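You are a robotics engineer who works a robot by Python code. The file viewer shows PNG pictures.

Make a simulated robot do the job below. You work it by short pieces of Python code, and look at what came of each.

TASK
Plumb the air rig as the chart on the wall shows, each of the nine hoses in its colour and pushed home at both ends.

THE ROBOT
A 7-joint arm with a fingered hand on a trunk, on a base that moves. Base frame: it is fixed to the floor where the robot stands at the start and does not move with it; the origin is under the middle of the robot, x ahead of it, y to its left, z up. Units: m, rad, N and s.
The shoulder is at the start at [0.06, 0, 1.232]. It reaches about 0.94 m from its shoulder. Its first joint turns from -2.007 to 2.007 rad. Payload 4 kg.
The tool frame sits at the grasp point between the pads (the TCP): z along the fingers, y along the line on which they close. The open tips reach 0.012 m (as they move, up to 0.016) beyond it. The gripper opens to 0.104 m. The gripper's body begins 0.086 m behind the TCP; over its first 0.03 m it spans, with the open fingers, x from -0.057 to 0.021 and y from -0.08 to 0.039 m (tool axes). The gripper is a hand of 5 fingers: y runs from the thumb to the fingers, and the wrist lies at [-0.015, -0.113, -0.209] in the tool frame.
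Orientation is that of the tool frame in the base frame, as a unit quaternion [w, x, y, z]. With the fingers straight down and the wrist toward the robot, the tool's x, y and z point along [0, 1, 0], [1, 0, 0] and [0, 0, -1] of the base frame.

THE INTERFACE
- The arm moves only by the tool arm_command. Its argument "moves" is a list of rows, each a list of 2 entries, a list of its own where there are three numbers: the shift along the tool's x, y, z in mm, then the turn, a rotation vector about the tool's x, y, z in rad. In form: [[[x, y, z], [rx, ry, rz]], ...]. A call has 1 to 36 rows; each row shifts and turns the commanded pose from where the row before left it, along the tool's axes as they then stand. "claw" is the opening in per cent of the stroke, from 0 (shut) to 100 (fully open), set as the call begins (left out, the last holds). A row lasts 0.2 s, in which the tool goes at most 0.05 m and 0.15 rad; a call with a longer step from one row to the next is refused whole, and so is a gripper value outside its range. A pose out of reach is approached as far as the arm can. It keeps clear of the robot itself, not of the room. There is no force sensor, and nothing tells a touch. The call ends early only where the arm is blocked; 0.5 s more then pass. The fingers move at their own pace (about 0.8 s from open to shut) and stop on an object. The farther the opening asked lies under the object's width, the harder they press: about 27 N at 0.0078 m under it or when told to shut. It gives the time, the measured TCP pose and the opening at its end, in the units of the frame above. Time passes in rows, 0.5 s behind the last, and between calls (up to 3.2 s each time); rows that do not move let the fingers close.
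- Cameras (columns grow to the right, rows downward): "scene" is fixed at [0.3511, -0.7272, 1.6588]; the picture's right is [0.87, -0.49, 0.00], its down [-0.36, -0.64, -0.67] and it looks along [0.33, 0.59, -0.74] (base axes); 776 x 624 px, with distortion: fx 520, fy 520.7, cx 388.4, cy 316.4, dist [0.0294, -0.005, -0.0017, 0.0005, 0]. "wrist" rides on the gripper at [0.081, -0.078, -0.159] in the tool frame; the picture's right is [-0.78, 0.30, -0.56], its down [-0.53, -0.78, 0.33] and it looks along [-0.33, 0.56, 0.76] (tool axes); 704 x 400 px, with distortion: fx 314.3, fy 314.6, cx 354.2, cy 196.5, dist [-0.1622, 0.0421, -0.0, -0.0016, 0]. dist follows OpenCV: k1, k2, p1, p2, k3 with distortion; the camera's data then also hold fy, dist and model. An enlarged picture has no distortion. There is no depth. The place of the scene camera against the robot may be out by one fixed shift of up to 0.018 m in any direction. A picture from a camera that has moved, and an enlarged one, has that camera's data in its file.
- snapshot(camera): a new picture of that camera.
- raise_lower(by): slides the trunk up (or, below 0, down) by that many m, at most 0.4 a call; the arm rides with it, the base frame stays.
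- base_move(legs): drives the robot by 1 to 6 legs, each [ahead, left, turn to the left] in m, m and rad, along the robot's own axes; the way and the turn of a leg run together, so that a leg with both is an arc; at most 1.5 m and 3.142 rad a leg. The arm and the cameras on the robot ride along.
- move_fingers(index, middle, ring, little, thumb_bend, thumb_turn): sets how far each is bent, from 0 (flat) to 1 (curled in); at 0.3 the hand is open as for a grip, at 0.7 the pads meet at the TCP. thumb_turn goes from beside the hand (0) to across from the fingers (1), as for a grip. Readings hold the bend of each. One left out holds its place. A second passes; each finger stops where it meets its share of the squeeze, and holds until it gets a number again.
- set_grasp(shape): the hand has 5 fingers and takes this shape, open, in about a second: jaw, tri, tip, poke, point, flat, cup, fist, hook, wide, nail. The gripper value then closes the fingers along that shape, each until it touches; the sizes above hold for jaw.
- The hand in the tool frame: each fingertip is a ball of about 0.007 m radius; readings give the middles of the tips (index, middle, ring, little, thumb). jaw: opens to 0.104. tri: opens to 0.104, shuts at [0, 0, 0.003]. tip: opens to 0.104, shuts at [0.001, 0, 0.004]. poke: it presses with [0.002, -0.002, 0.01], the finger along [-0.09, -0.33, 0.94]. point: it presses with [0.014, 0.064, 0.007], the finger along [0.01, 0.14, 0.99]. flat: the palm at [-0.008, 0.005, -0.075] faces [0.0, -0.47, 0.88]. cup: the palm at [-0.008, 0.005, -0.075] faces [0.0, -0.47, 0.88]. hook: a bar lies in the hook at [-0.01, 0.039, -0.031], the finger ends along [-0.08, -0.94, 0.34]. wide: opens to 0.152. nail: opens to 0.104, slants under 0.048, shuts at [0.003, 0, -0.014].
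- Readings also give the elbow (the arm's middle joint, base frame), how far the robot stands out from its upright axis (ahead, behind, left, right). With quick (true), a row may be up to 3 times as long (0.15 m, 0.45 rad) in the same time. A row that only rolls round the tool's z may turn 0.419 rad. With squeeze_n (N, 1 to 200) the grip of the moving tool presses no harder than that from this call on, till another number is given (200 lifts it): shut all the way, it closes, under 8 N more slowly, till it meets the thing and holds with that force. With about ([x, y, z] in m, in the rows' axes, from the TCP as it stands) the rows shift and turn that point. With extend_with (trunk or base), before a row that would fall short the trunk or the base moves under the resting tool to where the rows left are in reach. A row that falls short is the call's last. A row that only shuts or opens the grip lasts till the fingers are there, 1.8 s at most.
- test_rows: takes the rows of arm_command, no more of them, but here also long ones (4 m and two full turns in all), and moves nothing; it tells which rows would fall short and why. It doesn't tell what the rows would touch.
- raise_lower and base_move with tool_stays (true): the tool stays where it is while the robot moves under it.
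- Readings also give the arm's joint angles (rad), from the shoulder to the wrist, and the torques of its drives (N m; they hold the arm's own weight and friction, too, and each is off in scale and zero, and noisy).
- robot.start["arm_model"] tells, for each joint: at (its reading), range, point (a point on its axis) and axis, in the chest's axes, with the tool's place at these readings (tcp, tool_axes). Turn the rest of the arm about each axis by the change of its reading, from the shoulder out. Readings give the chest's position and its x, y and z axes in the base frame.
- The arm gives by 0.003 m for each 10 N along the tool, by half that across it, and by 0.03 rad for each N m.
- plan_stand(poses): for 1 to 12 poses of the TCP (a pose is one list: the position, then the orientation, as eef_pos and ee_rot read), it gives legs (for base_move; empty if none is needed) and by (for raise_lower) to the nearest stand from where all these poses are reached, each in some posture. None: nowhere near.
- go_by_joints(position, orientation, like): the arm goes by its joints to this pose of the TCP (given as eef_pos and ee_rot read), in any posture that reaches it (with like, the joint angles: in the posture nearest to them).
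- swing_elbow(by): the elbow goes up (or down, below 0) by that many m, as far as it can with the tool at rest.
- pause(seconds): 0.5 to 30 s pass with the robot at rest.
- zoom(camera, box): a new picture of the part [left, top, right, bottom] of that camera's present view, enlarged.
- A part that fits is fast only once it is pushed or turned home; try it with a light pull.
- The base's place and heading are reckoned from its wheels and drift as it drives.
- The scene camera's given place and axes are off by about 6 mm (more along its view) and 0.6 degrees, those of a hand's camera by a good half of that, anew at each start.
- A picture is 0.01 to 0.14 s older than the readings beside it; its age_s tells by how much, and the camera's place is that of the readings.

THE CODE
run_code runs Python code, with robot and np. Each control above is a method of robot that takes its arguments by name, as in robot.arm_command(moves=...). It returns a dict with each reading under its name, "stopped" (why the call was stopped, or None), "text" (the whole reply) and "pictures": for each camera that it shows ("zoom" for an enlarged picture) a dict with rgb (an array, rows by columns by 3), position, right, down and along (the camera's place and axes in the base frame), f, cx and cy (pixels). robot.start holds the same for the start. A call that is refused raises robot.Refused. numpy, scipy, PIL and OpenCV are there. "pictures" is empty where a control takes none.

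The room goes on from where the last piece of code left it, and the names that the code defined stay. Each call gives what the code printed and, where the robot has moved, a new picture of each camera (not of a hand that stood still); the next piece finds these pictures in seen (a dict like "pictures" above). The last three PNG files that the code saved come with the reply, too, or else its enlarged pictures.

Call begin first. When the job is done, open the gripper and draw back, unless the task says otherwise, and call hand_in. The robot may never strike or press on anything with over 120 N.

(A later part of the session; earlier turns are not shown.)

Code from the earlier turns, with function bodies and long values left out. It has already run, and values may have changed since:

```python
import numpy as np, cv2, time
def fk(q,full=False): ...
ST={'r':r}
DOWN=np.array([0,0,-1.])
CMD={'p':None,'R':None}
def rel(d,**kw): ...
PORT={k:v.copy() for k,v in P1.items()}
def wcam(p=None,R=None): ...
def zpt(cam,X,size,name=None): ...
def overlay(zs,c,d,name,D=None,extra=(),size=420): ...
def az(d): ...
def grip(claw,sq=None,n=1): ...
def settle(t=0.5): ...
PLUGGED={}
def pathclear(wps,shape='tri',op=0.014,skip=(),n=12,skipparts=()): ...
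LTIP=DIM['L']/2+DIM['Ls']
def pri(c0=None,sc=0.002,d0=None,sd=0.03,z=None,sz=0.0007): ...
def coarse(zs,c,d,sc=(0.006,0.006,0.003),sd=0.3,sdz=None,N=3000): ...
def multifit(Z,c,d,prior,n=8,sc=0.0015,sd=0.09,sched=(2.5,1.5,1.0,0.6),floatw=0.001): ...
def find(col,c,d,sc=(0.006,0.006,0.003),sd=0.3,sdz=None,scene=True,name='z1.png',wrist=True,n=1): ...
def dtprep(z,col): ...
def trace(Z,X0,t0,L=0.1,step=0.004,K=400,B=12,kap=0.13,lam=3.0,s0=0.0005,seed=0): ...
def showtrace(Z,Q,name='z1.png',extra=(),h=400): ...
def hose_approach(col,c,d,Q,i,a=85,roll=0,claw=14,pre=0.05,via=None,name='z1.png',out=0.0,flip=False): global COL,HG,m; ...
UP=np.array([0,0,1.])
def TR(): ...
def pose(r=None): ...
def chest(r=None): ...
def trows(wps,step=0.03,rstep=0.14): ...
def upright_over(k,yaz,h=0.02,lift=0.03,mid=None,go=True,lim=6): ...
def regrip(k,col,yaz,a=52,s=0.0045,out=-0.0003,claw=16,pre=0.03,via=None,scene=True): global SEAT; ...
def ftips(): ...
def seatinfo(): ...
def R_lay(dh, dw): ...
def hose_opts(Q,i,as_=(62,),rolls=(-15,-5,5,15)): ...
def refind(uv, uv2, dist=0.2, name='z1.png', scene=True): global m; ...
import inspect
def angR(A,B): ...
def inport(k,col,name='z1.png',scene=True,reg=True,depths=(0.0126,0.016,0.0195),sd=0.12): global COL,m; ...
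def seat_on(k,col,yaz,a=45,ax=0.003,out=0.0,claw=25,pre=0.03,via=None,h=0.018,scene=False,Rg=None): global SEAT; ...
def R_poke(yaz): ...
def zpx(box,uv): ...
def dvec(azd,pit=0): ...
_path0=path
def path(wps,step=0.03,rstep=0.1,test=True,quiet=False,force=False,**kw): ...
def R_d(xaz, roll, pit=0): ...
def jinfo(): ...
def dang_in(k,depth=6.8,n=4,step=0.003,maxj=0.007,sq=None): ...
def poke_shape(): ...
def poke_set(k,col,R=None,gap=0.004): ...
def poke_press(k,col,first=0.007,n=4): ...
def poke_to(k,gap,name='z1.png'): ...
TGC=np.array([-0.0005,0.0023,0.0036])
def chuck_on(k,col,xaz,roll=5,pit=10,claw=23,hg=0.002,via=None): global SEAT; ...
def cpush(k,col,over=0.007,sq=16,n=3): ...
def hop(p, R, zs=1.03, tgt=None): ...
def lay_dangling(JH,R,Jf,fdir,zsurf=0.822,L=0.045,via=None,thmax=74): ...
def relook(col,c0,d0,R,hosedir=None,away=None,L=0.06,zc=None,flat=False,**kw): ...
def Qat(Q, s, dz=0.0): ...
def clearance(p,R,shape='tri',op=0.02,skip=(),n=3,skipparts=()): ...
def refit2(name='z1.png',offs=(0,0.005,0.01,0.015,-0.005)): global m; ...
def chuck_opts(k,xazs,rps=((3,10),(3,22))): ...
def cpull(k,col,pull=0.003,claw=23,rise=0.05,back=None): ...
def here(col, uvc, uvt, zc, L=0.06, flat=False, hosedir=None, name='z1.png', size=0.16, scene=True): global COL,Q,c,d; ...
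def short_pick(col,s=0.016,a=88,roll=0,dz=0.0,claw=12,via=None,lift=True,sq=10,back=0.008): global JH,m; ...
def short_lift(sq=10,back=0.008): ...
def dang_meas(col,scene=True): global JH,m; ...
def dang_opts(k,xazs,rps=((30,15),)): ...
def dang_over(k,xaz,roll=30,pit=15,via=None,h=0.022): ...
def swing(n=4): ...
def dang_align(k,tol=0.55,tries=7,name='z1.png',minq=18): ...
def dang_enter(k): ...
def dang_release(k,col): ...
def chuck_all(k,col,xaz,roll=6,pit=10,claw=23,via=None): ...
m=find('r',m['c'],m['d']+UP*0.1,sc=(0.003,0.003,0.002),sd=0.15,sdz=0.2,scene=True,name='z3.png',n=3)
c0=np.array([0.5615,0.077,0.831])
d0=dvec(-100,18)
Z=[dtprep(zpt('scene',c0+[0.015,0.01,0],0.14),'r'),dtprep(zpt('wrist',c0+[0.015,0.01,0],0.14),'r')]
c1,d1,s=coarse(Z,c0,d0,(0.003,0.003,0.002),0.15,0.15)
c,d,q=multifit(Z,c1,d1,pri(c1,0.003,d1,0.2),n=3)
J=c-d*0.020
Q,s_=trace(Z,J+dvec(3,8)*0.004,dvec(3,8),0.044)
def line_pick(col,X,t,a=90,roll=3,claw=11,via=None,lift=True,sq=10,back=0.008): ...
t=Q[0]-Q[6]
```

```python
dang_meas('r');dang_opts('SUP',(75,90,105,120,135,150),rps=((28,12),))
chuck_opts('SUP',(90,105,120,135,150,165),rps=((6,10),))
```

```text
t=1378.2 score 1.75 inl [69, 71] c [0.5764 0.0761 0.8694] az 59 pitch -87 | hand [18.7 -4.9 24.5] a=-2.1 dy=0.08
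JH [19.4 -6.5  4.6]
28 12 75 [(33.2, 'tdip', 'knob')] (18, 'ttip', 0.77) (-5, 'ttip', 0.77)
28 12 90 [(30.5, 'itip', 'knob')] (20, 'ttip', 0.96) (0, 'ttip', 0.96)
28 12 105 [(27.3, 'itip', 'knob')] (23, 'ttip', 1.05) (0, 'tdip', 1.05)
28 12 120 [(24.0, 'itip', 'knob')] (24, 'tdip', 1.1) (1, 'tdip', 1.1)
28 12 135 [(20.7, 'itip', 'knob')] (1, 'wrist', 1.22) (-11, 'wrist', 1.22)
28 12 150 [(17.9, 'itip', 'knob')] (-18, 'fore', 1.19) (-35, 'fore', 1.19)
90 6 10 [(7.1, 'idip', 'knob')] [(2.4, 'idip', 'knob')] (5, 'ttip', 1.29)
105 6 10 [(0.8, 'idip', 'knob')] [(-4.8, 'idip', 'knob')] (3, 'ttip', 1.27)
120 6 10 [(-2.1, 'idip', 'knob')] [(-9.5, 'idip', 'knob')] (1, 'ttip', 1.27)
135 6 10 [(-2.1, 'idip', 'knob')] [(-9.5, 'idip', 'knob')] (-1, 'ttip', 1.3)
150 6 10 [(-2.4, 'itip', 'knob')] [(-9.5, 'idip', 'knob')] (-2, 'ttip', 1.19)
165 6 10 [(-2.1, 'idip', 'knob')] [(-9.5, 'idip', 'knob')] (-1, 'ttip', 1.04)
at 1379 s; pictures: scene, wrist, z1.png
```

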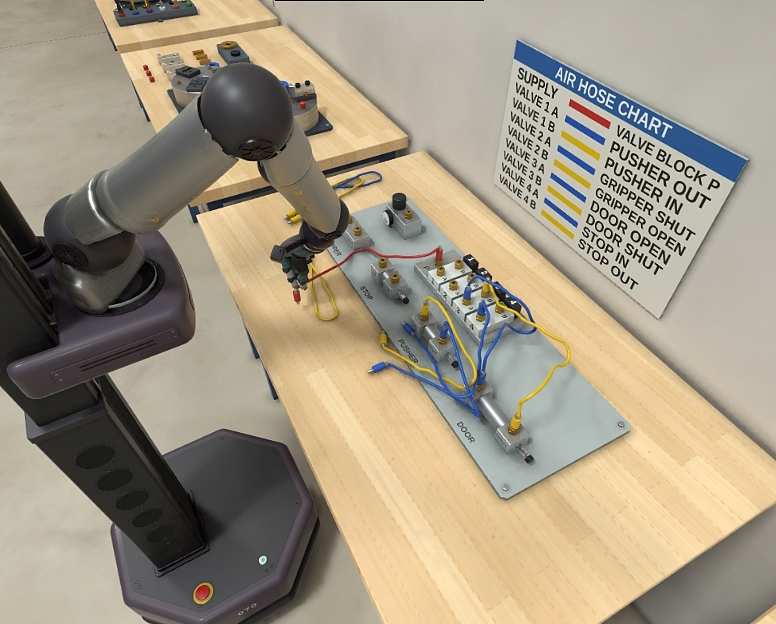

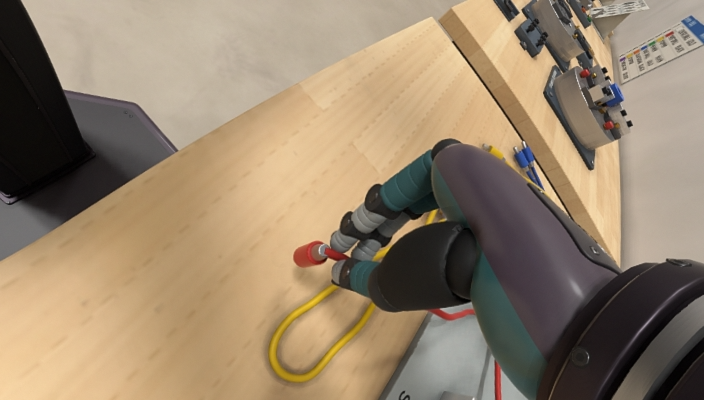

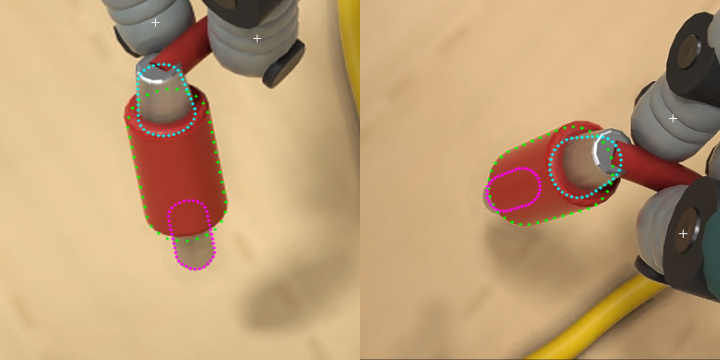

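```python
via=[(np.array([0.63,0.12,0.96]),R_d(185,8,3)),(np.array([0.76,0.25,1.02]),R_d(160,15,6)),(np.array([0.92,0.34,1.04]),R_d(135,24,10)),(np.array([1.02,0.28,1.03]),R_d(125,28,12)),(np.array([1.02,0.19,1.01]),R_d(120,28,12))]
print(pathclear(via,op=0.003))
path(via,step=0.02,rstep=0.07);settle();print(ftips())
```

```text
[(67.4, 'ttip', 'table', 0.08), (122.4, 'ttip', 'GS', 0.75), (122.3, 'ttip', 'knob', 0.67), (113.7, 'ttip', 'knob', 0.67), (103.4, 'ttip', 'knob', 0.92)]
at [1.0228 0.195  1.0096] err mm [ 2.8  5.  -0.4] rad [-0.002 -0.001  0.003] open 0.0
[[9.1, 7.5, 4.3], [-8.0, 6.8, 6.1], [0.2, -10.0, 3.9]]
at 1388 s; pictures: scene, wrist
```

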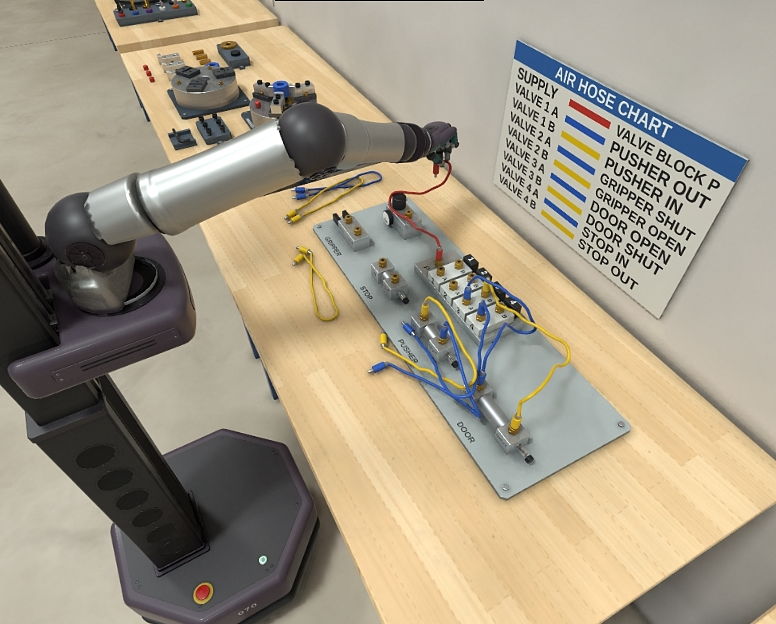

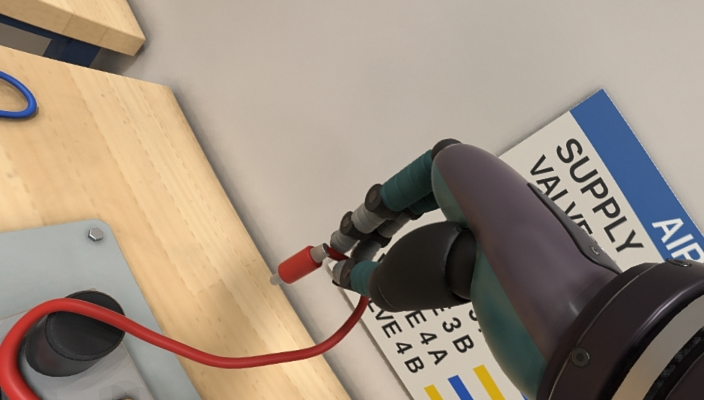

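```python
X=np.array([0.94,0.14,0.93]);Z=[dtprep(zpt('scene',X,0.32,'z2.png'),'r'),dtprep(zpt('wrist',X+[0,0.03,0.02],0.3),'r')]
pm,Rm=pose();Qh,s_=trace(Z,pm+Rm@np.array([-0.03,0.003,0.006]),-Rm[:,0],0.30,kap=0.22,K=600);print(np.round(np.c_[Qh,s_][::5],3));showtrace(Z,Qh,'z1.png',h=400)
```

```text
[[ 1.043  0.172  1.012 -0.6  ]
 [ 1.053  0.155  1.016 -0.6  ]
 [ 1.063  0.138  1.02  -0.6  ]
 [ 1.073  0.121  1.024 -0.6  ]
 [ 1.083  0.105  1.028 -0.6  ]
 [ 1.094  0.088  1.031 -0.6  ]
 [ 1.104  0.071  1.035 -0.6  ]
 [ 1.114  0.055  1.039 -0.6  ]
 [ 1.125  0.038  1.044 -0.6  ]
 [ 1.135  0.022  1.048 -0.6  ]
 [ 1.145  0.005  1.052 -0.6  ]
 [ 1.156 -0.011  1.057 -0.6  ]
 [ 1.166 -0.028  1.061 -0.6  ]
 [ 1.176 -0.044  1.065 -0.6  ]
 [ 1.187 -0.061  1.069 -0.6  ]
 [ 1.197 -0.077  1.074 -0.6  ]]
at 1389 s; pictures: z2.png, z1.png
```

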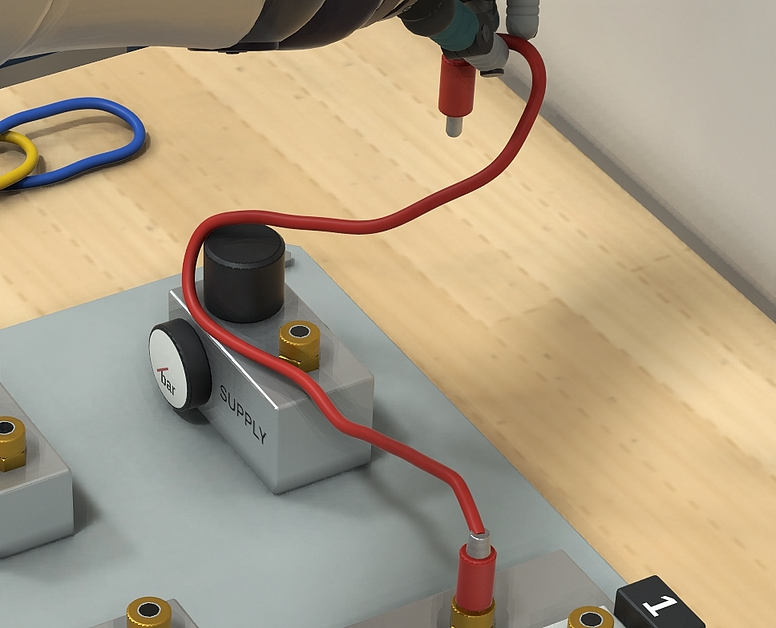

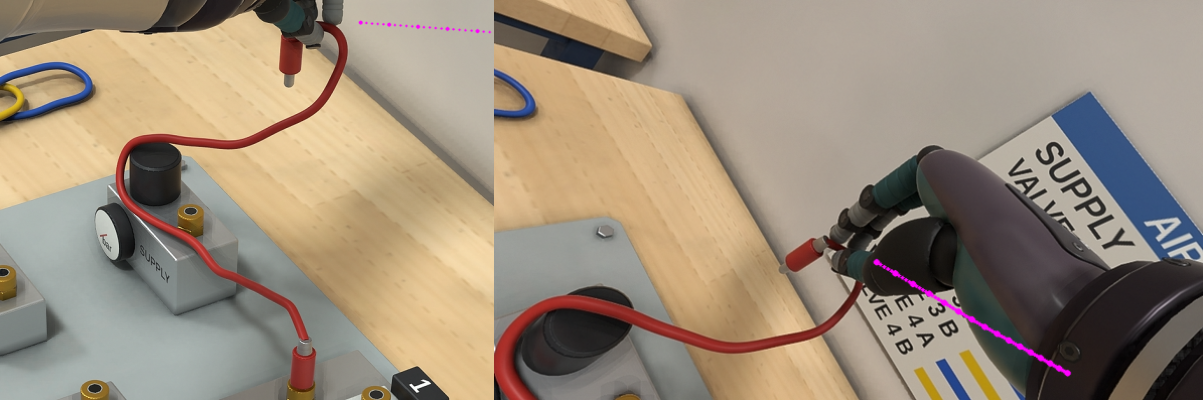

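```python
via=[(np.array([1.00,0.20,1.14]),R_d(120,28,12)),(np.array([1.02,0.12,1.24]),R_d(120,28,12))]
path(via,step=0.02,rstep=0.07);settle();print(ftips());zpt('scene',np.array([0.96,0.1,1.05]),0.5,'z2.png');
```

```text
at [1.02   0.1245 1.242 ] err mm [0.  4.5 2. ] rad [-0.001 -0.002  0.005] open 0.0
[[9.1, 5.8, 5.5], [-8.0, 6.8, 6.1], [0.2, -10.0, 3.9]]
at 1393 s; pictures: scene, wrist, z2.png
```

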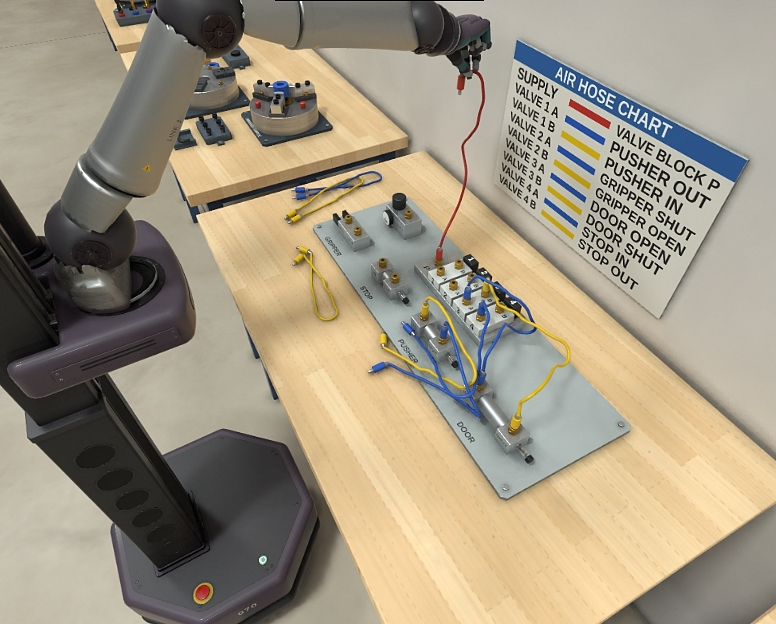

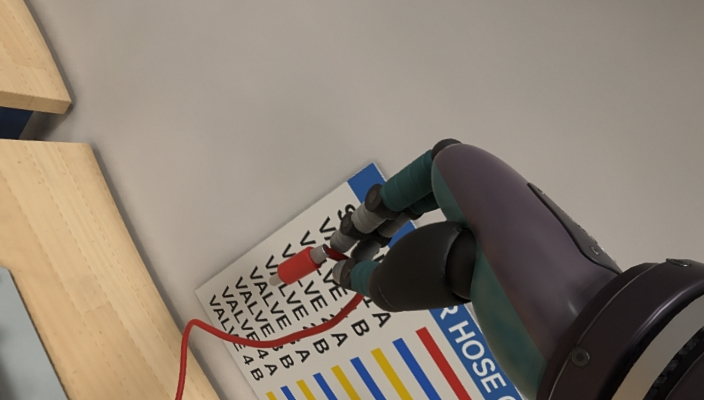

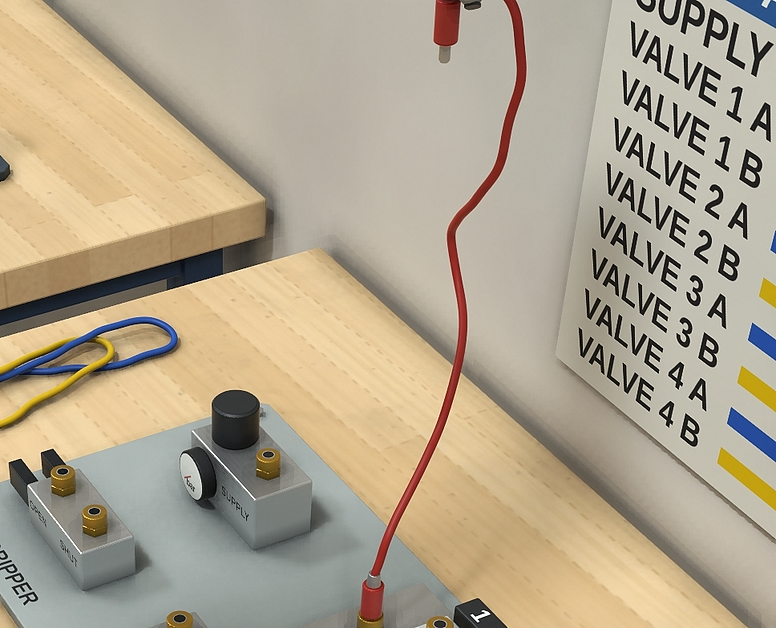

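```python
path([(np.array([1.02,0.11,1.02]),R_d(115,28,12))],step=0.02,rstep=0.07);settle();zpt('scene',np.array([0.98,0.1,0.92]),0.4,'z2.png')
dang_over('SUP',95,28,12,via=[(np.array([0.97,0.14,1.0]),R_d(105,28,12))])
```

```text
at [1.0209 0.1129 1.0214] err mm [0.9 2.9 1.4] rad [-0.002 -0.003  0.007] open 0.0
 clear [(99.6, 'ttip', 'knob', 1.0), (76.0, 'ttip', 'knob', 1.0), (55.2, 'itip', 'knob', 1.0)]
at [0.9325 0.1769 0.9734] err mm [-1.1  3.8  0.4] rad [-0.006  0.005  0.01 ] open 0.0
  t=1403.5 inl [50, 107] reg 4.5 [0.5 0.7 0.6] hand [ 21.1 -12.9  22.4] TIP [ 2.7  1.  22.5] tilt [ 1.  -0.5] open 0.0
   junction in hand [16.8 -3.5  3.9] [[9.1, 5.8, 5.5], [-8.0, 6.8, 6.1], [0.2, -10.0, 3.9]]
at 1404 s; pictures: scene, wrist, z2.png, z1.png
```

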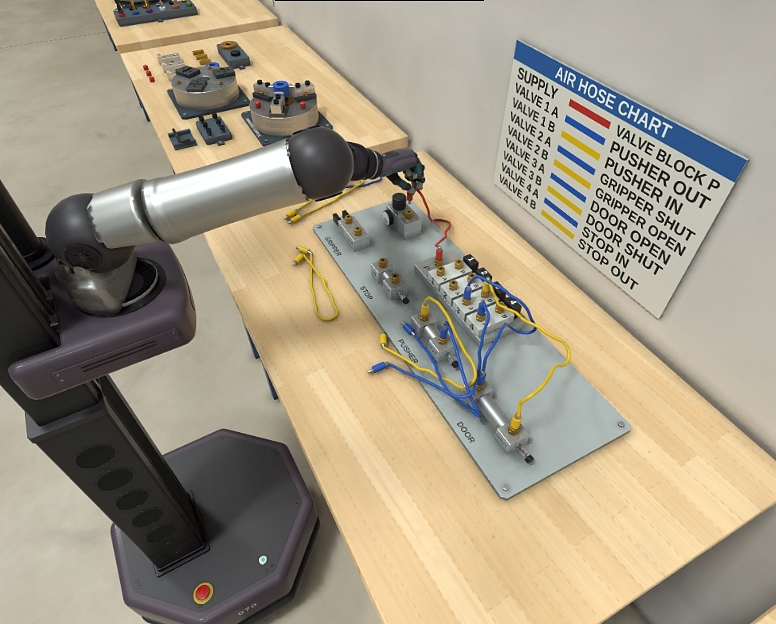

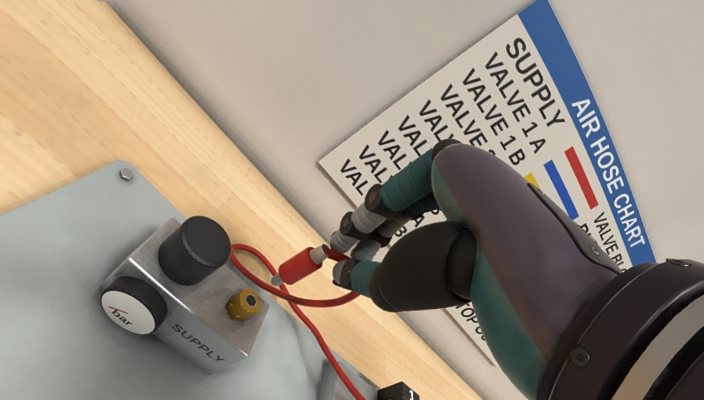

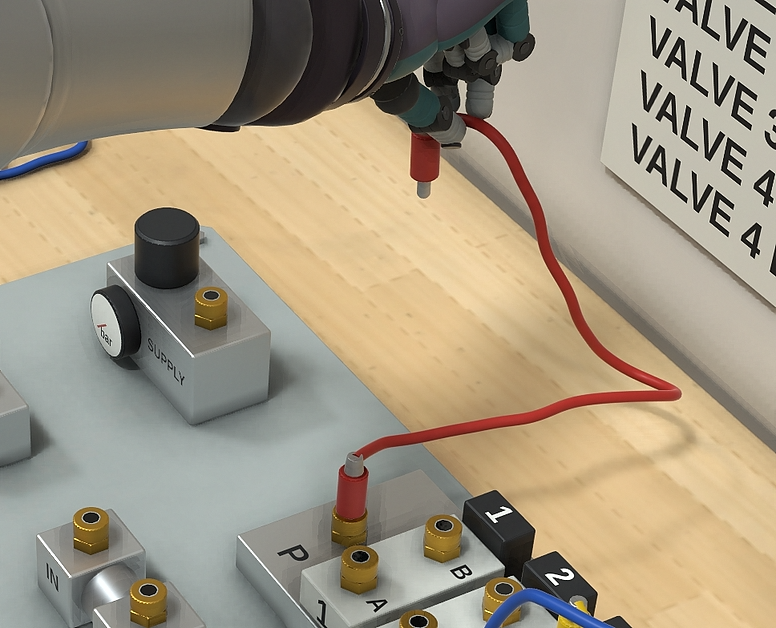

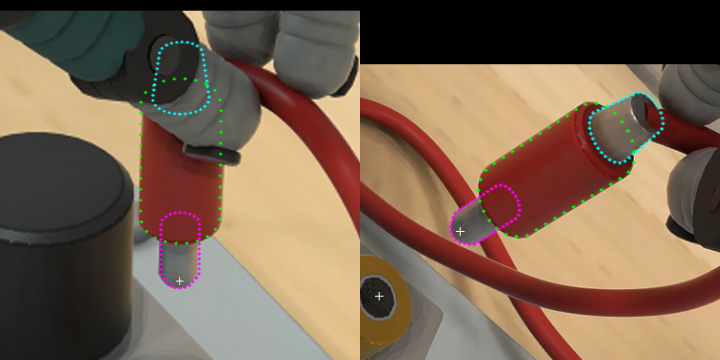

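```python
ok=dang_align('SUP');print(ok)
if ok:
    ok=dang_enter('SUP');print(ok)
    if ok: dang_release('SUP','r');chuck_opts('SUP',(60,70,80,90),rps=((6,5),(10,0)))
```

```text
t=1412.7 inl [55, 93] reg 4.0 [0.4 0.8 0.2] hand [ 20.8 -12.6  23.6] TIP [ 0.4 -0.2  4.6] tilt [ 0.6 -0.4] open 0.0
  t=1417.5 inl [60, 98] reg 3.9 [0.5 0.4 1. ] hand [ 20.9 -12.7  23.2] TIP [ 0.3 -0.3  1.8] tilt [ 0.6 -0.4] open 0.0
True
at [0.9312 0.1763 0.9456] err mm [0.6 4.1 0. ] rad [-0.003  0.002  0.01 ] open 0.0
  t=1419.2 inl [54, 92] reg 3.7 [0.8 0.8 1.3] hand [ 20.6 -12.6  21.6] TIP [ 0.4 -0.3 -3. ] tilt [-0.  -1.2] open 0.0
   junction in hand [16.6 -2.9  3.2] [[9.1, 5.8, 5.5], [-8.0, 6.8, 6.1], [0.2, -10.0, 3.9]]
at [0.9318 0.1763 0.9428] err mm [1.2 4.9 0.2] rad [-0.003  0.002  0.01 ] open 0.0
  t=1420.5 inl [46, 94] reg 3.5 [-0.2  0.3 -0.9] hand [ 20.9 -12.3  19.8] TIP [ 0.4 -0.2 -4.1] tilt [ 0.2 -0.4] open 0.0
   junction in hand [16.6 -2.6  1.4] [[9.1, 5.8, 5.5], [-8.0, 6.8, 6.1], [0.2, -10.0, 3.9]]
  t=1421.8 inl [43, 99] reg 3.2 [ 0.1  0.3 -0.1] hand [ 21.1 -12.1  19.3] TIP [ 0.3 -0.2 -6.4] tilt [0.6 0.4] open 0.0
   junction in hand [16.5 -2.6  0.9] [[9.1, 5.8, 5.5], [-8.0, 6.8, 6.1], [0.2, -10.0, 3.9]]
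  t=1423.1 inl [45, 91] reg 3.0 [0.3 0.3 0.5] hand [ 21.2 -11.5  19.3] TIP [ 0.2 -0.1 -6.6] tilt [-0.2  2.6] open 0.0
   junction in hand [15.8 -1.9  1.2] [[9.1, 5.8, 5.5], [-8.0, 6.8, 6.1], [0.2, -10.0, 3.9]]
at [0.9302 0.1743 0.9382] err mm [-0.9  1.1  4.6] rad [-0.001  0.001  0.01 ] open 0.0
  t=1424.3 inl [46, 94] reg 2.9 [0.4 0.5 0.6] hand [ 20.4 -11.6  16.2] TIP [ 0.2 -0.2 -7.4] tilt [ 0.5 -0. ] open 0.0
   junction in hand [16.  -2.  -2.2] [[9.1, 5.8, 5.5], [-8.0, 6.8, 6.1], [0.2, -10.0, 3.9]]
True
  t=1428.2 inl [67, 105] reg 2.8 [ 0.   0.6 -0.5] hand [ 26.9 -23.8  61.1] H 17.7 tilt [-0.3 -0.6] open 0.018
  hose leaves toward az -80 pitch -36 score 0.88 -> xaz 117
60 6 5 [(4.1, 'ttip', 'knob')] [(2.2, 'tdip', 'knob')] (5, 'mtip', 0.77)
60 10 0 [(4.1, 'ttip', 'knob')] [(2.5, 'tdip', 'knob')] (5, 'mtip', 0.79)
70 6 5 [(7.8, 'ttip', 'knob')] [(5.8, 'tdip', 'knob')] (6, 'mtip', 0.88)
70 10 0 [(7.6, 'ttip', 'knob')] [(6.7, 'tdip', 'knob')] (6, 'mtip', 0.9)
80 6 5 [(10.2, 'itip', 'knob')] [(8.0, 'idip', 'knob')] (7, 'ttip', 1.01)
80 10 0 [(10.3, 'itip', 'knob')] [(8.7, 'idip', 'knob')] (6, 'ttip', 1.04)
90 6 5 [(7.3, 'itip', 'knob')] [(3.3, 'idip', 'knob')] (5, 'ttip', 1.16)
90 10 0 [(7.3, 'itip', 'knob')] [(4.3, 'idip', 'knob')] (5, 'ttip', 1.21)
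at 1428 s; pictures: scene, wrist, z3.png, z1.png, z2.png
```

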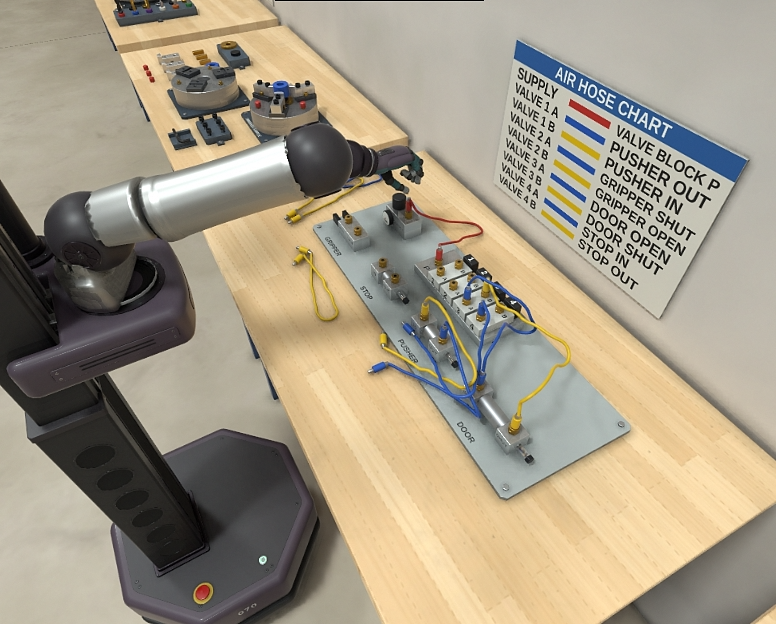

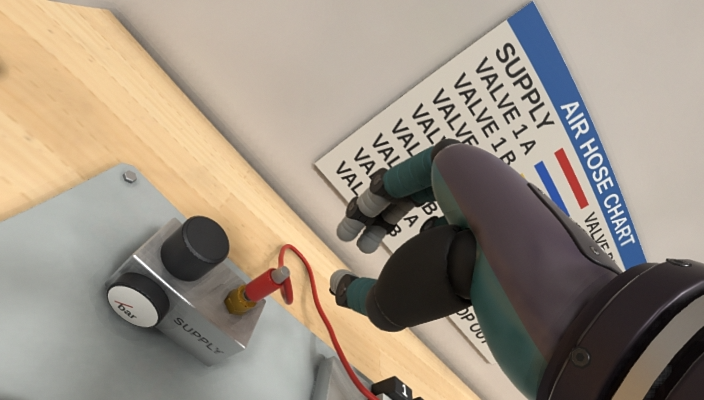

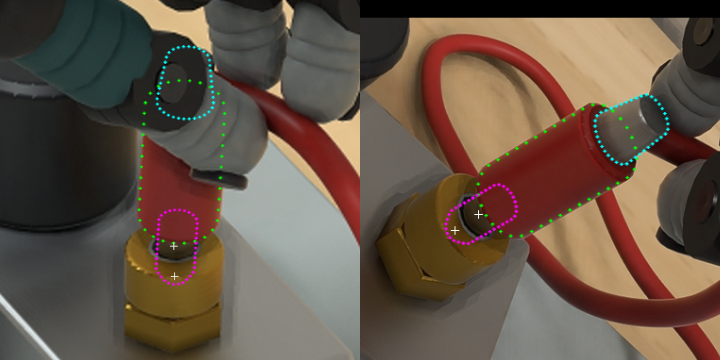

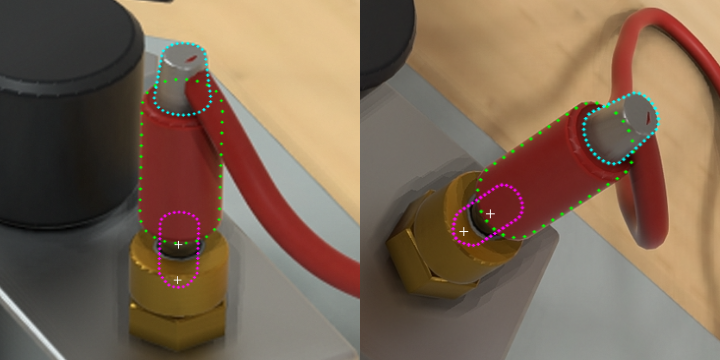

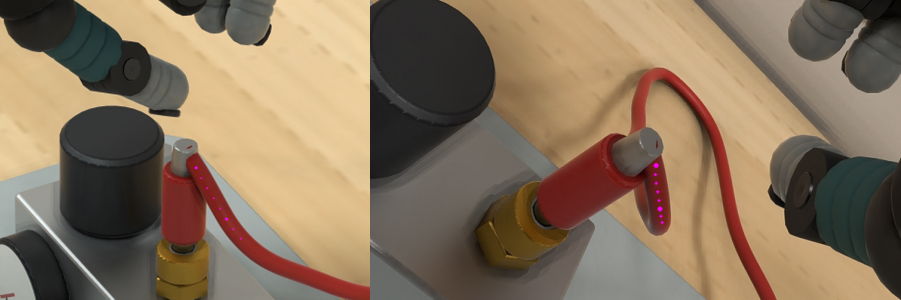

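```python
def cpull(k,col,pull=0.0045,claw=23,rise=0.05,back=None):
    g=(pose()[0]-CMD['p'])[2];z0=pose()[0][2]
    rel(UP*(g+pull),step=0.004,test=False,quiet=True);settle();print('   pull: hand rose %.1f mm, give %.1f'%((pose()[0][2]-z0)*1000,(pose()[0]-CMD['p'])[2]*1000))
    rel(DOWN*(pull+0.001),step=0.004,test=False,quiet=True);grip(claw)
    if back: rel(-SEAT['ap']*back,step=0.01,test=False,quiet=True)
    rel(UP*rise,step=0.01,test=False,quiet=True);settle()
    inport(k,col,'z3.png',sd=0.1,depths=(0.0126,0.016))
    if m['h']<13.2: PLUGGED[k]=col
    print(PLUGGED)
chuck_all('SUP','r',82,7,4,claw=22)
```

```text
clear [(9.5, 'itip', 'knob')] [(7.1, 'idip', 'knob')]
  t=1431.4 inl [60, 103] reg 2.8 [-0.4  0.5 -0.7] hand [ 1.9 -2.3 35. ] H 17.6 tilt [-0.2 -0.5] open 0.0226
   e [ -0.6   0.  -29.8]
   e(kin) [-0.3 -0.5  0.3]
   e(kin) [-0.3 -0.5  0.3]
  t=1433.7 inl [72, 104] reg 2.5 [-0.3 -0.7  0.2] hand [-0.2  1.4  4.9] H 18.1 tilt [ 0.1 -0.4] open 0.0226
   e [-0.7  0.3  0.6]
   [[7.6, 8.9, 3.7], [-8.5, 11.7, 4.4], [-0.1, -10.3, 3.2]] 0.0046
at [0.9268 0.1915 0.9125] err mm [1.4 1.6 6.8] rad [-0.003 -0.006  0.007] open 0.0047
  t=1437.1 inl [67, 71] reg 2.4 [ 0.1 -0.2  0.2] hand [-1.8  2.2  6.4] H 12.6 tilt [0.4 0.1] open 0.0047
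    give [1.3 1.5 6.7]
pushed True
at [0.9281 0.1929 0.9171] err mm [2.7 3.  0.2] rad [-0.004  0.001  0.005] open 0.0038
   pull: hand rose 4.9 mm, give 0.4
at [0.9282 0.1933 0.9168] err mm [2.8 3.4 5.4] rad [-0.004 -0.002  0.005] open 0.0041
  t=1444.0 inl [65, 85] reg 2.8 [-0.1  1.8 -1.4] hand [ 1.2 -3.3 52.9] H 15.6 tilt [-0.3 -2. ] open 0.0244
{'DO': 'b', 'DS': 'y', 'PI': 'y', 'PO': 'b', '4A': 'b', '3B': 'y', '3A': 'b', 'P': 'r'}
at 1444 s; pictures: scene, wrist, z2.png, z1.png, z3.png
```

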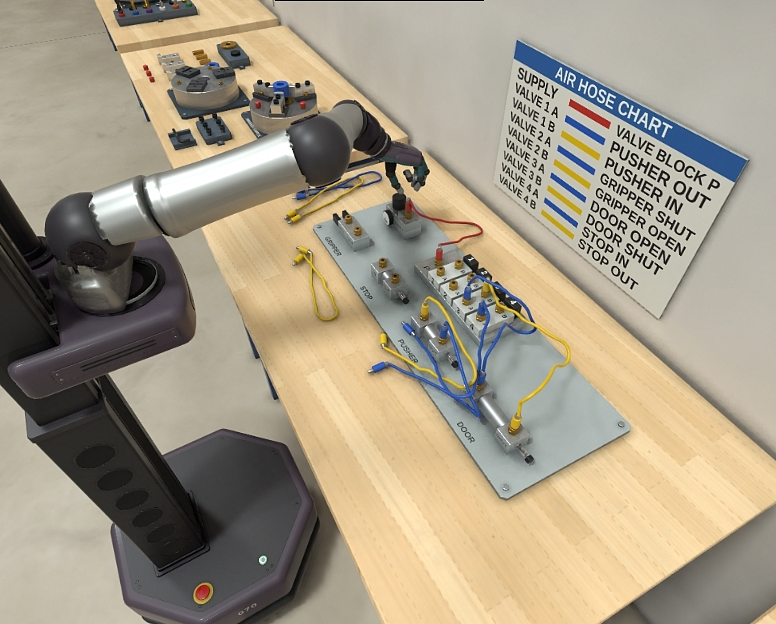

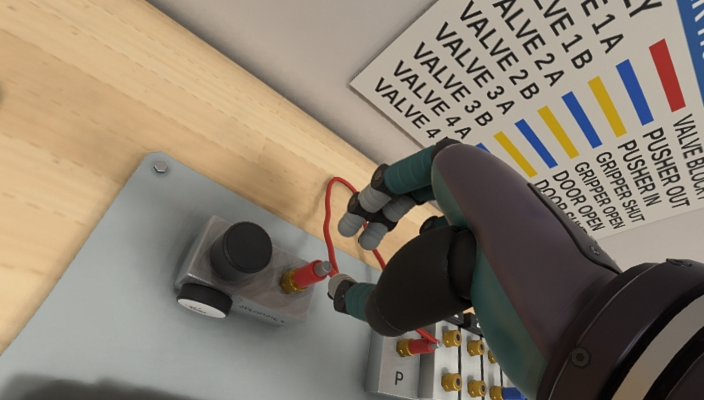

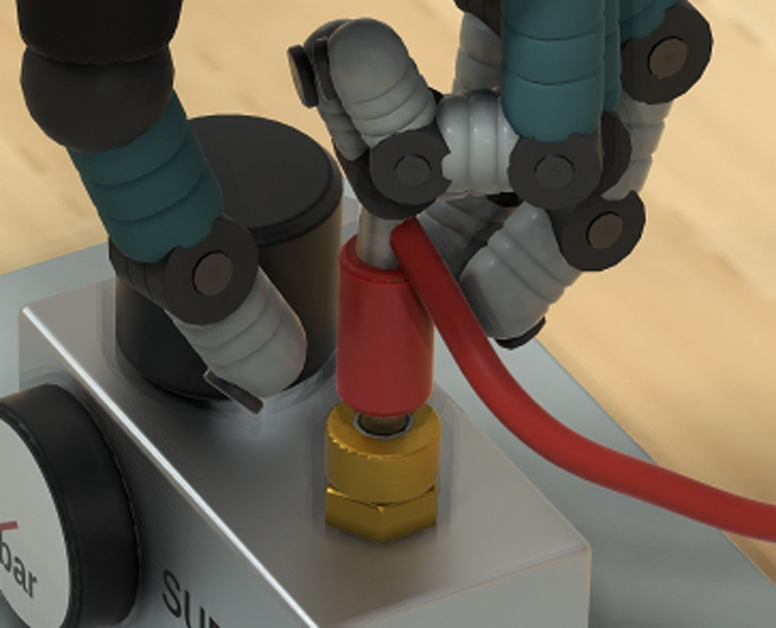

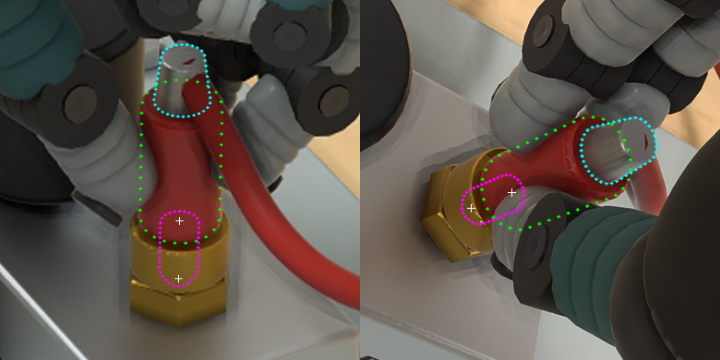

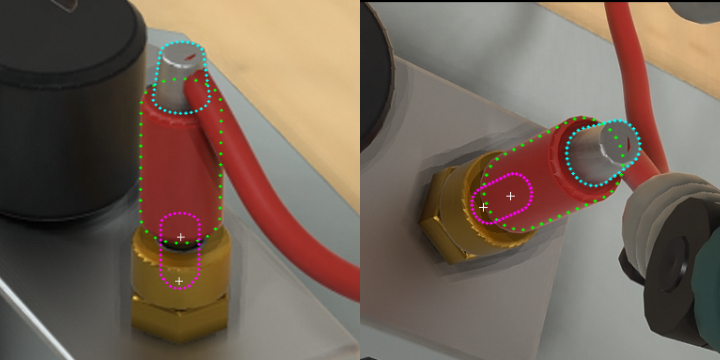

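```python
def wrench(tau0):
    q=np.array(ST['r']['joint angles']);c_,Rc=chest();pp,RR,pts,axs=fk(q,True)
    Jm=np.r_[np.cross(axs,pp-pts).T];dt=np.array(ST['r']['joint torques'])-tau0
    F=np.linalg.lstsq(Jm.T,dt,rcond=None)[0];return Rc@F
chuck_on('SUP','r',82,7,4,claw=22)
inport('SUP','r',None,sd=0.1,depths=(0.0156,));cc=m['c'].copy();e=cc+UP*0.002-(m['pt']+m['Rt']@TGC);print('e',np.round(e*1000,1))
if np.linalg.norm(e)>0.0012: rel(e,test=False,quiet=True);settle()
tau0=np.array(ST['r']['joint torques']);print('free give',np.round((pose()[0]-CMD['p'])*1000,1))
grip(0,sq=18)
def stepz(dz,name=None):
    _path0([(CMD['p']+UP*dz,None,0.002)],test=False,quiet=True);settle();inport('SUP','r',name,sd=0.1,depths=(0.0126,0.0156))
    print('      give',np.round((pose()[0]-CMD['p'])*1000,1),'z %.4f'%pose()[0][2],'F',np.round(wrench(tau0),1))
for dz in (-0.005,-0.003,-0.003,-0.003): stepz(dz,'z1.png')
```

```text
clear [(9.2, 'itip', 'knob')] [(6.7, 'idip', 'knob')]
  t=1445.5 inl [61, 84] reg 2.8 [-0.5  1.1 -1.2] hand [ 4.4 -1.7 33.7] H 15.6 tilt [-0.5 -2.1] open 0.0244
   e [  0.1   2.  -28.7]
   e(kin) [ 2.7  1.2 -0.1]
   e(kin) [-1.6  0.9 -0.2]
  t=1448.8 inl [78, 102] reg 2.2 [-0.5 -1.   0.2] hand [ 0.  -0.5  5.9] H 16.2 tilt [-0.1 -1.6] open 0.0244
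e [-2.4  0.7 -0.7]
free give [-0.4  1.3  1.5]
at [0.927  0.1938 0.9135] err mm [1.1 2.5 4.2] rad [-0.003 -0.003  0.007] open 0.0085
  t=1453.1 inl [49, 59] reg 2.8 [0.2 0.1 0.1] hand [-2.6  2.7  4.4] H 16.4 tilt [-1.7  0.4] open 0.0084
      give [1.  2.3 4.2] z 0.9135 F [ 2.7 -0.9 -8. ]
at [0.9259 0.1937 0.9119] err mm [-0.   2.4  5.6] rad [-0.    -0.003  0.008] open 0.0085
  t=1454.3 inl [55, 25] reg 2.3 [ 1.3 -0.8  1.7] hand [-2.2  2.   5.4] H 14.5 tilt [-2.5  0.8] open 0.0085
      give [0.1 2.4 5.3] z 0.9116 F [ 4.5 -1.  -9.6]
at [0.9269 0.1944 0.9107] err mm [1.  3.1 7.4] rad [-0.002 -0.004  0.008] open 0.0085
  t=1455.5 inl [62, 68] reg 2.2 [ 1.4 -1.6  2.4] hand [-2.8  3.   4. ] H 13.1 tilt [-1.5  0.1] open 0.0087
      give [0.8 3.2 7.2] z 0.9105 F [  3.8  -0.5 -12.2]
at [0.9264 0.1936 0.9111] err mm [ 0.5  2.3 10.8] rad [-0.001 -0.009  0.009] open 0.0088
  t=1456.6 inl [66, 66] reg 2.2 [ 0.6  1.5 -0.5] hand [-2.5  2.3  2.5] H 12.8 tilt [-1.2 -0.4] open 0.0088
      give [ 0.5  2.3 10.8] z 0.9111 F [  5.6  -0.6 -16.6]
at 1457 s; pictures: scene, wrist, z2.png, z1.png
```

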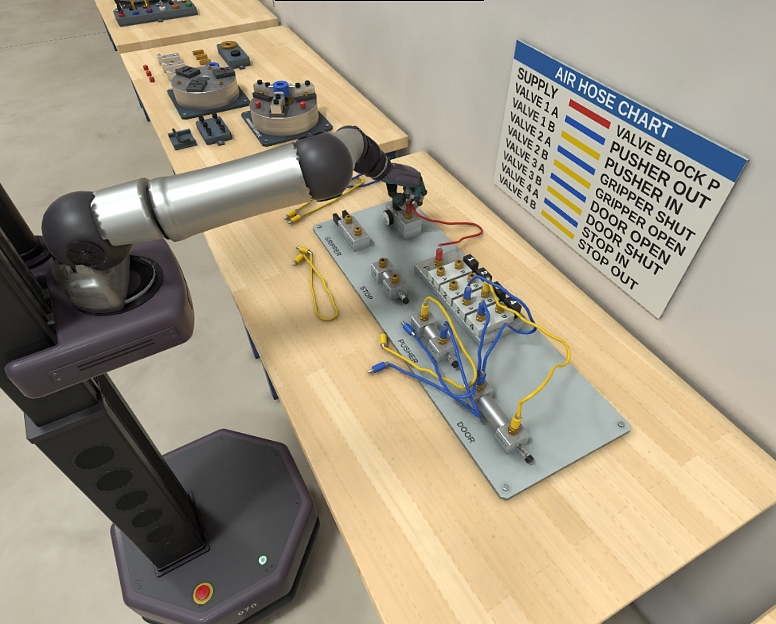

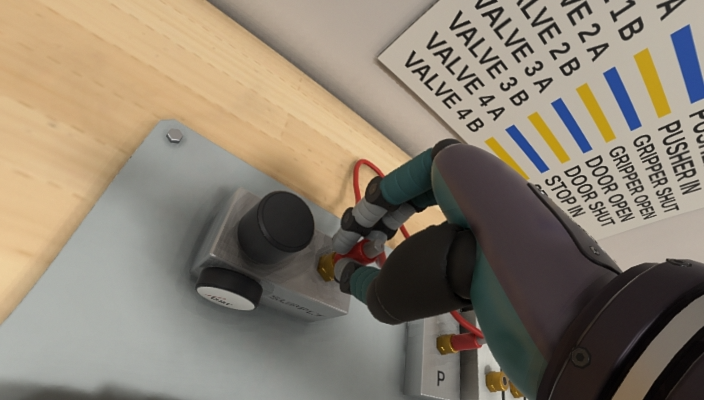

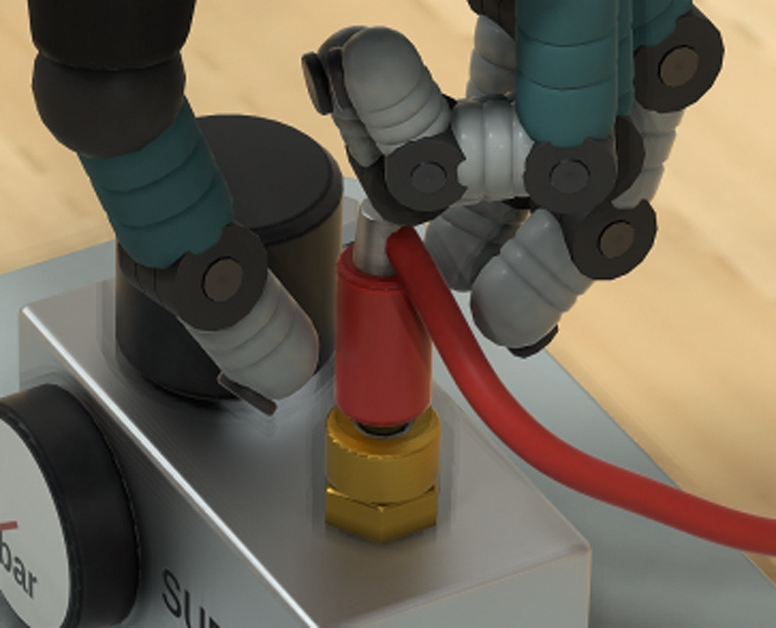

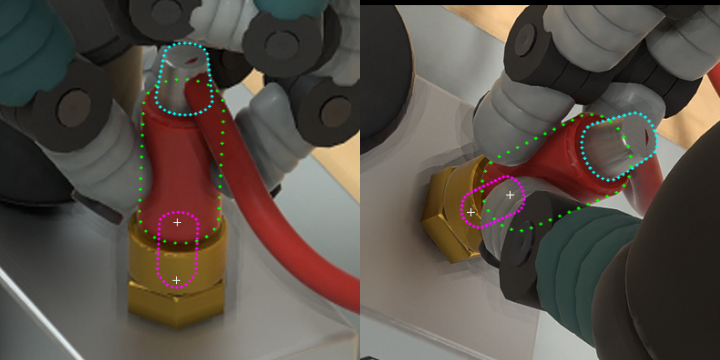

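```python
stepz(-0.003,'z1.png')
stepz(0.011,'z2.png')
for i in range(4):
    stepz(0.002,'z3.png')
    if m['h']>13.6: break
```

```text
at [0.9263 0.1937 0.9107] err mm [ 0.4  2.4 13.4] rad [-0.002 -0.01   0.009] open 0.0088
  t=1457.7 inl [65, 65] reg 2.1 [ 1.1  2.  -0.4] hand [-3.   2.6  2.8] H 12.9 tilt [-0.8 -0.3] open 0.0089
      give [ 0.4  2.4 13.3] z 0.9106 F [  6.1  -0.4 -19.9]
  t=1459.7 inl [67, 66] reg 2.0 [ 1.7 -0.4  1.8] hand [-2.7  3.   4. ] H 12.8 tilt [-0.3  0.3] open 0.0082
      give [-0.6  2.5  1.8] z 0.9101 F [ 1.9 -0.7 -3.8]
  t=1460.5 inl [70, 65] reg 2.0 [1.8 0.4 1.3] hand [-2.6  3.   4.1] H 12.7 tilt [-0.4  0.5] open 0.0084
      give [-0.9  2.2 -0.1] z 0.9102 F [ 0.9 -1.9 -2.5]
  t=1461.4 inl [72, 63] reg 2.0 [2.  0.1 1.7] hand [-2.9  3.2  5. ] H 12.7 tilt [-0.4  0.8] open 0.0083
      give [-0.7  2.2 -1.8] z 0.9105 F [ 2.7 -1.5 -0.2]
  t=1462.5 inl [40, 26] reg 2.4 [ 1.4 -1.9  2.5] hand [-1.9  2.1  7.6] H 13.2 tilt [-3.7  5.2] open 0.0077
      give [-0.6  1.7 -2.1] z 0.9122 F [ 1.9 -1.   7.1]
  t=1463.7 inl [43, 53] reg 2.6 [ 1.1 -0.2  1.1] hand [-2.3  2.3  5.4] H 15.2 tilt [-3.3  2.8] open 0.0074
      give [-0.4  2.4 -1.9] z 0.9144 F [ 3.  -0.3  8.3]
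at 1464 s; pictures: scene, wrist, z1.png, z2.png, z3.png
```

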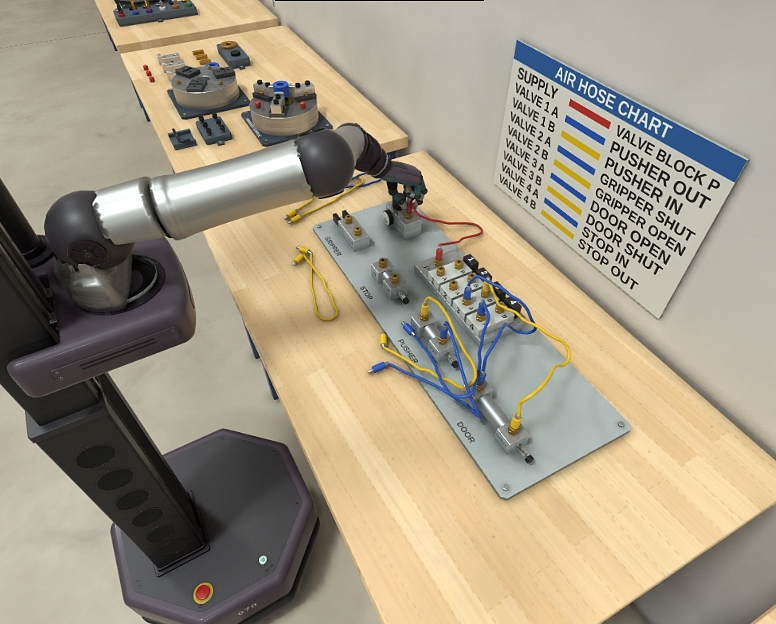

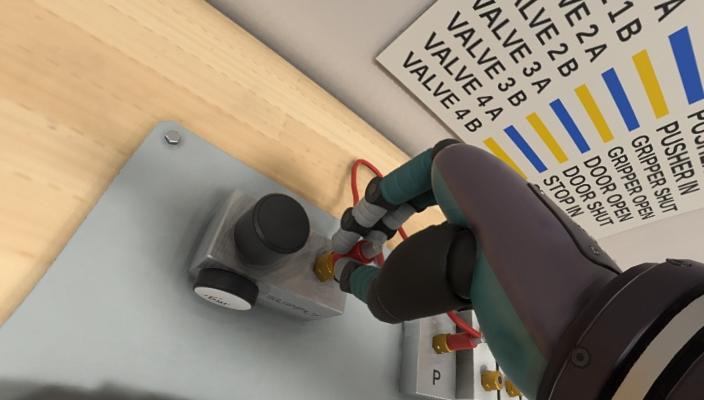

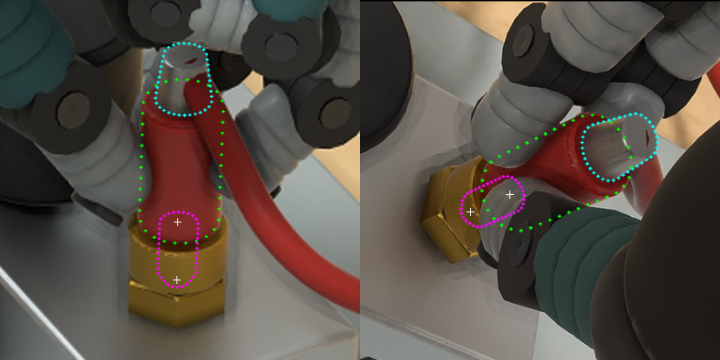

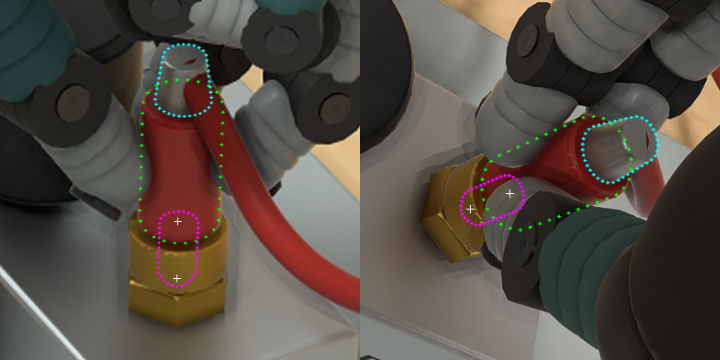

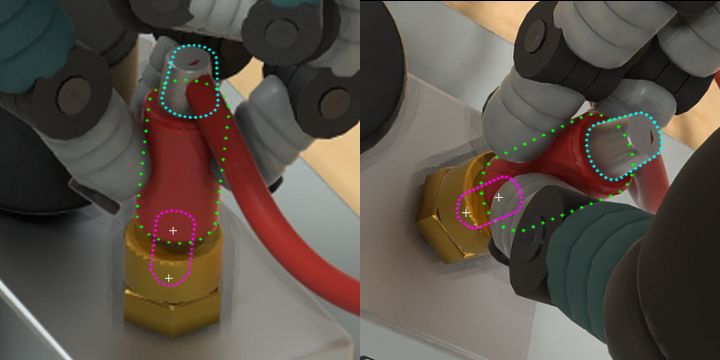

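```python
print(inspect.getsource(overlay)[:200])
_path0([(CMD['p']+[0,-0.001,0],None,0.002)],test=False,quiet=True,squeeze_n=26)
def stepz(dz,name=None):
    _path0([(CMD['p']+UP*dz,None,0.003)],test=False,quiet=True);settle();inport('SUP','r',name,sd=0.1,depths=(0.0126,0.0156))
    F=wrench(tau0);print('      give',np.round((pose()[0]-CMD['p'])*1000,1),'z %.4f'%pose()[0][2],'F',np.round(F,1));return F
stepz(-0.012)
for i in range(4):
    F=stepz(-0.005,'z1.png')
    if F[2]<-33 or m['ch'][2]<-0.002: break
zpt('scene',PORT['SUP']+UP*0.008,0.06,'z2.png');
```

```text
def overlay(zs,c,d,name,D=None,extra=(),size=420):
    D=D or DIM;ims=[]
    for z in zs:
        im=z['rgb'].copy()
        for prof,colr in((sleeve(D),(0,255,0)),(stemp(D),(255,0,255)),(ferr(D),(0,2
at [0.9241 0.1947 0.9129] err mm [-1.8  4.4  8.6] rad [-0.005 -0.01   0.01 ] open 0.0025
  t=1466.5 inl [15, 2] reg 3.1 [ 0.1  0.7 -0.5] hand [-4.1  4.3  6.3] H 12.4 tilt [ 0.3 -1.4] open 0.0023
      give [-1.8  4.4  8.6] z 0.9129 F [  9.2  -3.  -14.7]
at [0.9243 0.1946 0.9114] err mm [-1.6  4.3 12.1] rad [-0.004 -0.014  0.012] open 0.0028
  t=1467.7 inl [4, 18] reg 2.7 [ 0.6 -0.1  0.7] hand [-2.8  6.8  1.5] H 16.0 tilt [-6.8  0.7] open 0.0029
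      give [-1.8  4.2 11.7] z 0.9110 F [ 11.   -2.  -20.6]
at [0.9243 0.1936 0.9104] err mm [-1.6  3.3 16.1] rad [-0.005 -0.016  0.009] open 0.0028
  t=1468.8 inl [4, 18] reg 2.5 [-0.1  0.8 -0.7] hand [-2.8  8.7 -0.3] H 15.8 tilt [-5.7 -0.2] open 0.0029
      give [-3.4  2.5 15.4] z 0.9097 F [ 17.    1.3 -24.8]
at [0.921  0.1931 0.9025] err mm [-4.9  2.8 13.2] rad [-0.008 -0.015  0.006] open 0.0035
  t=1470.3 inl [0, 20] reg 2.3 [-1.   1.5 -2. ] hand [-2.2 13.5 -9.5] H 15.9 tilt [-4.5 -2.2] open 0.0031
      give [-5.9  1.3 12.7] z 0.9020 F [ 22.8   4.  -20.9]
at 1470 s; pictures: scene, wrist, z1.png, z2.png
```

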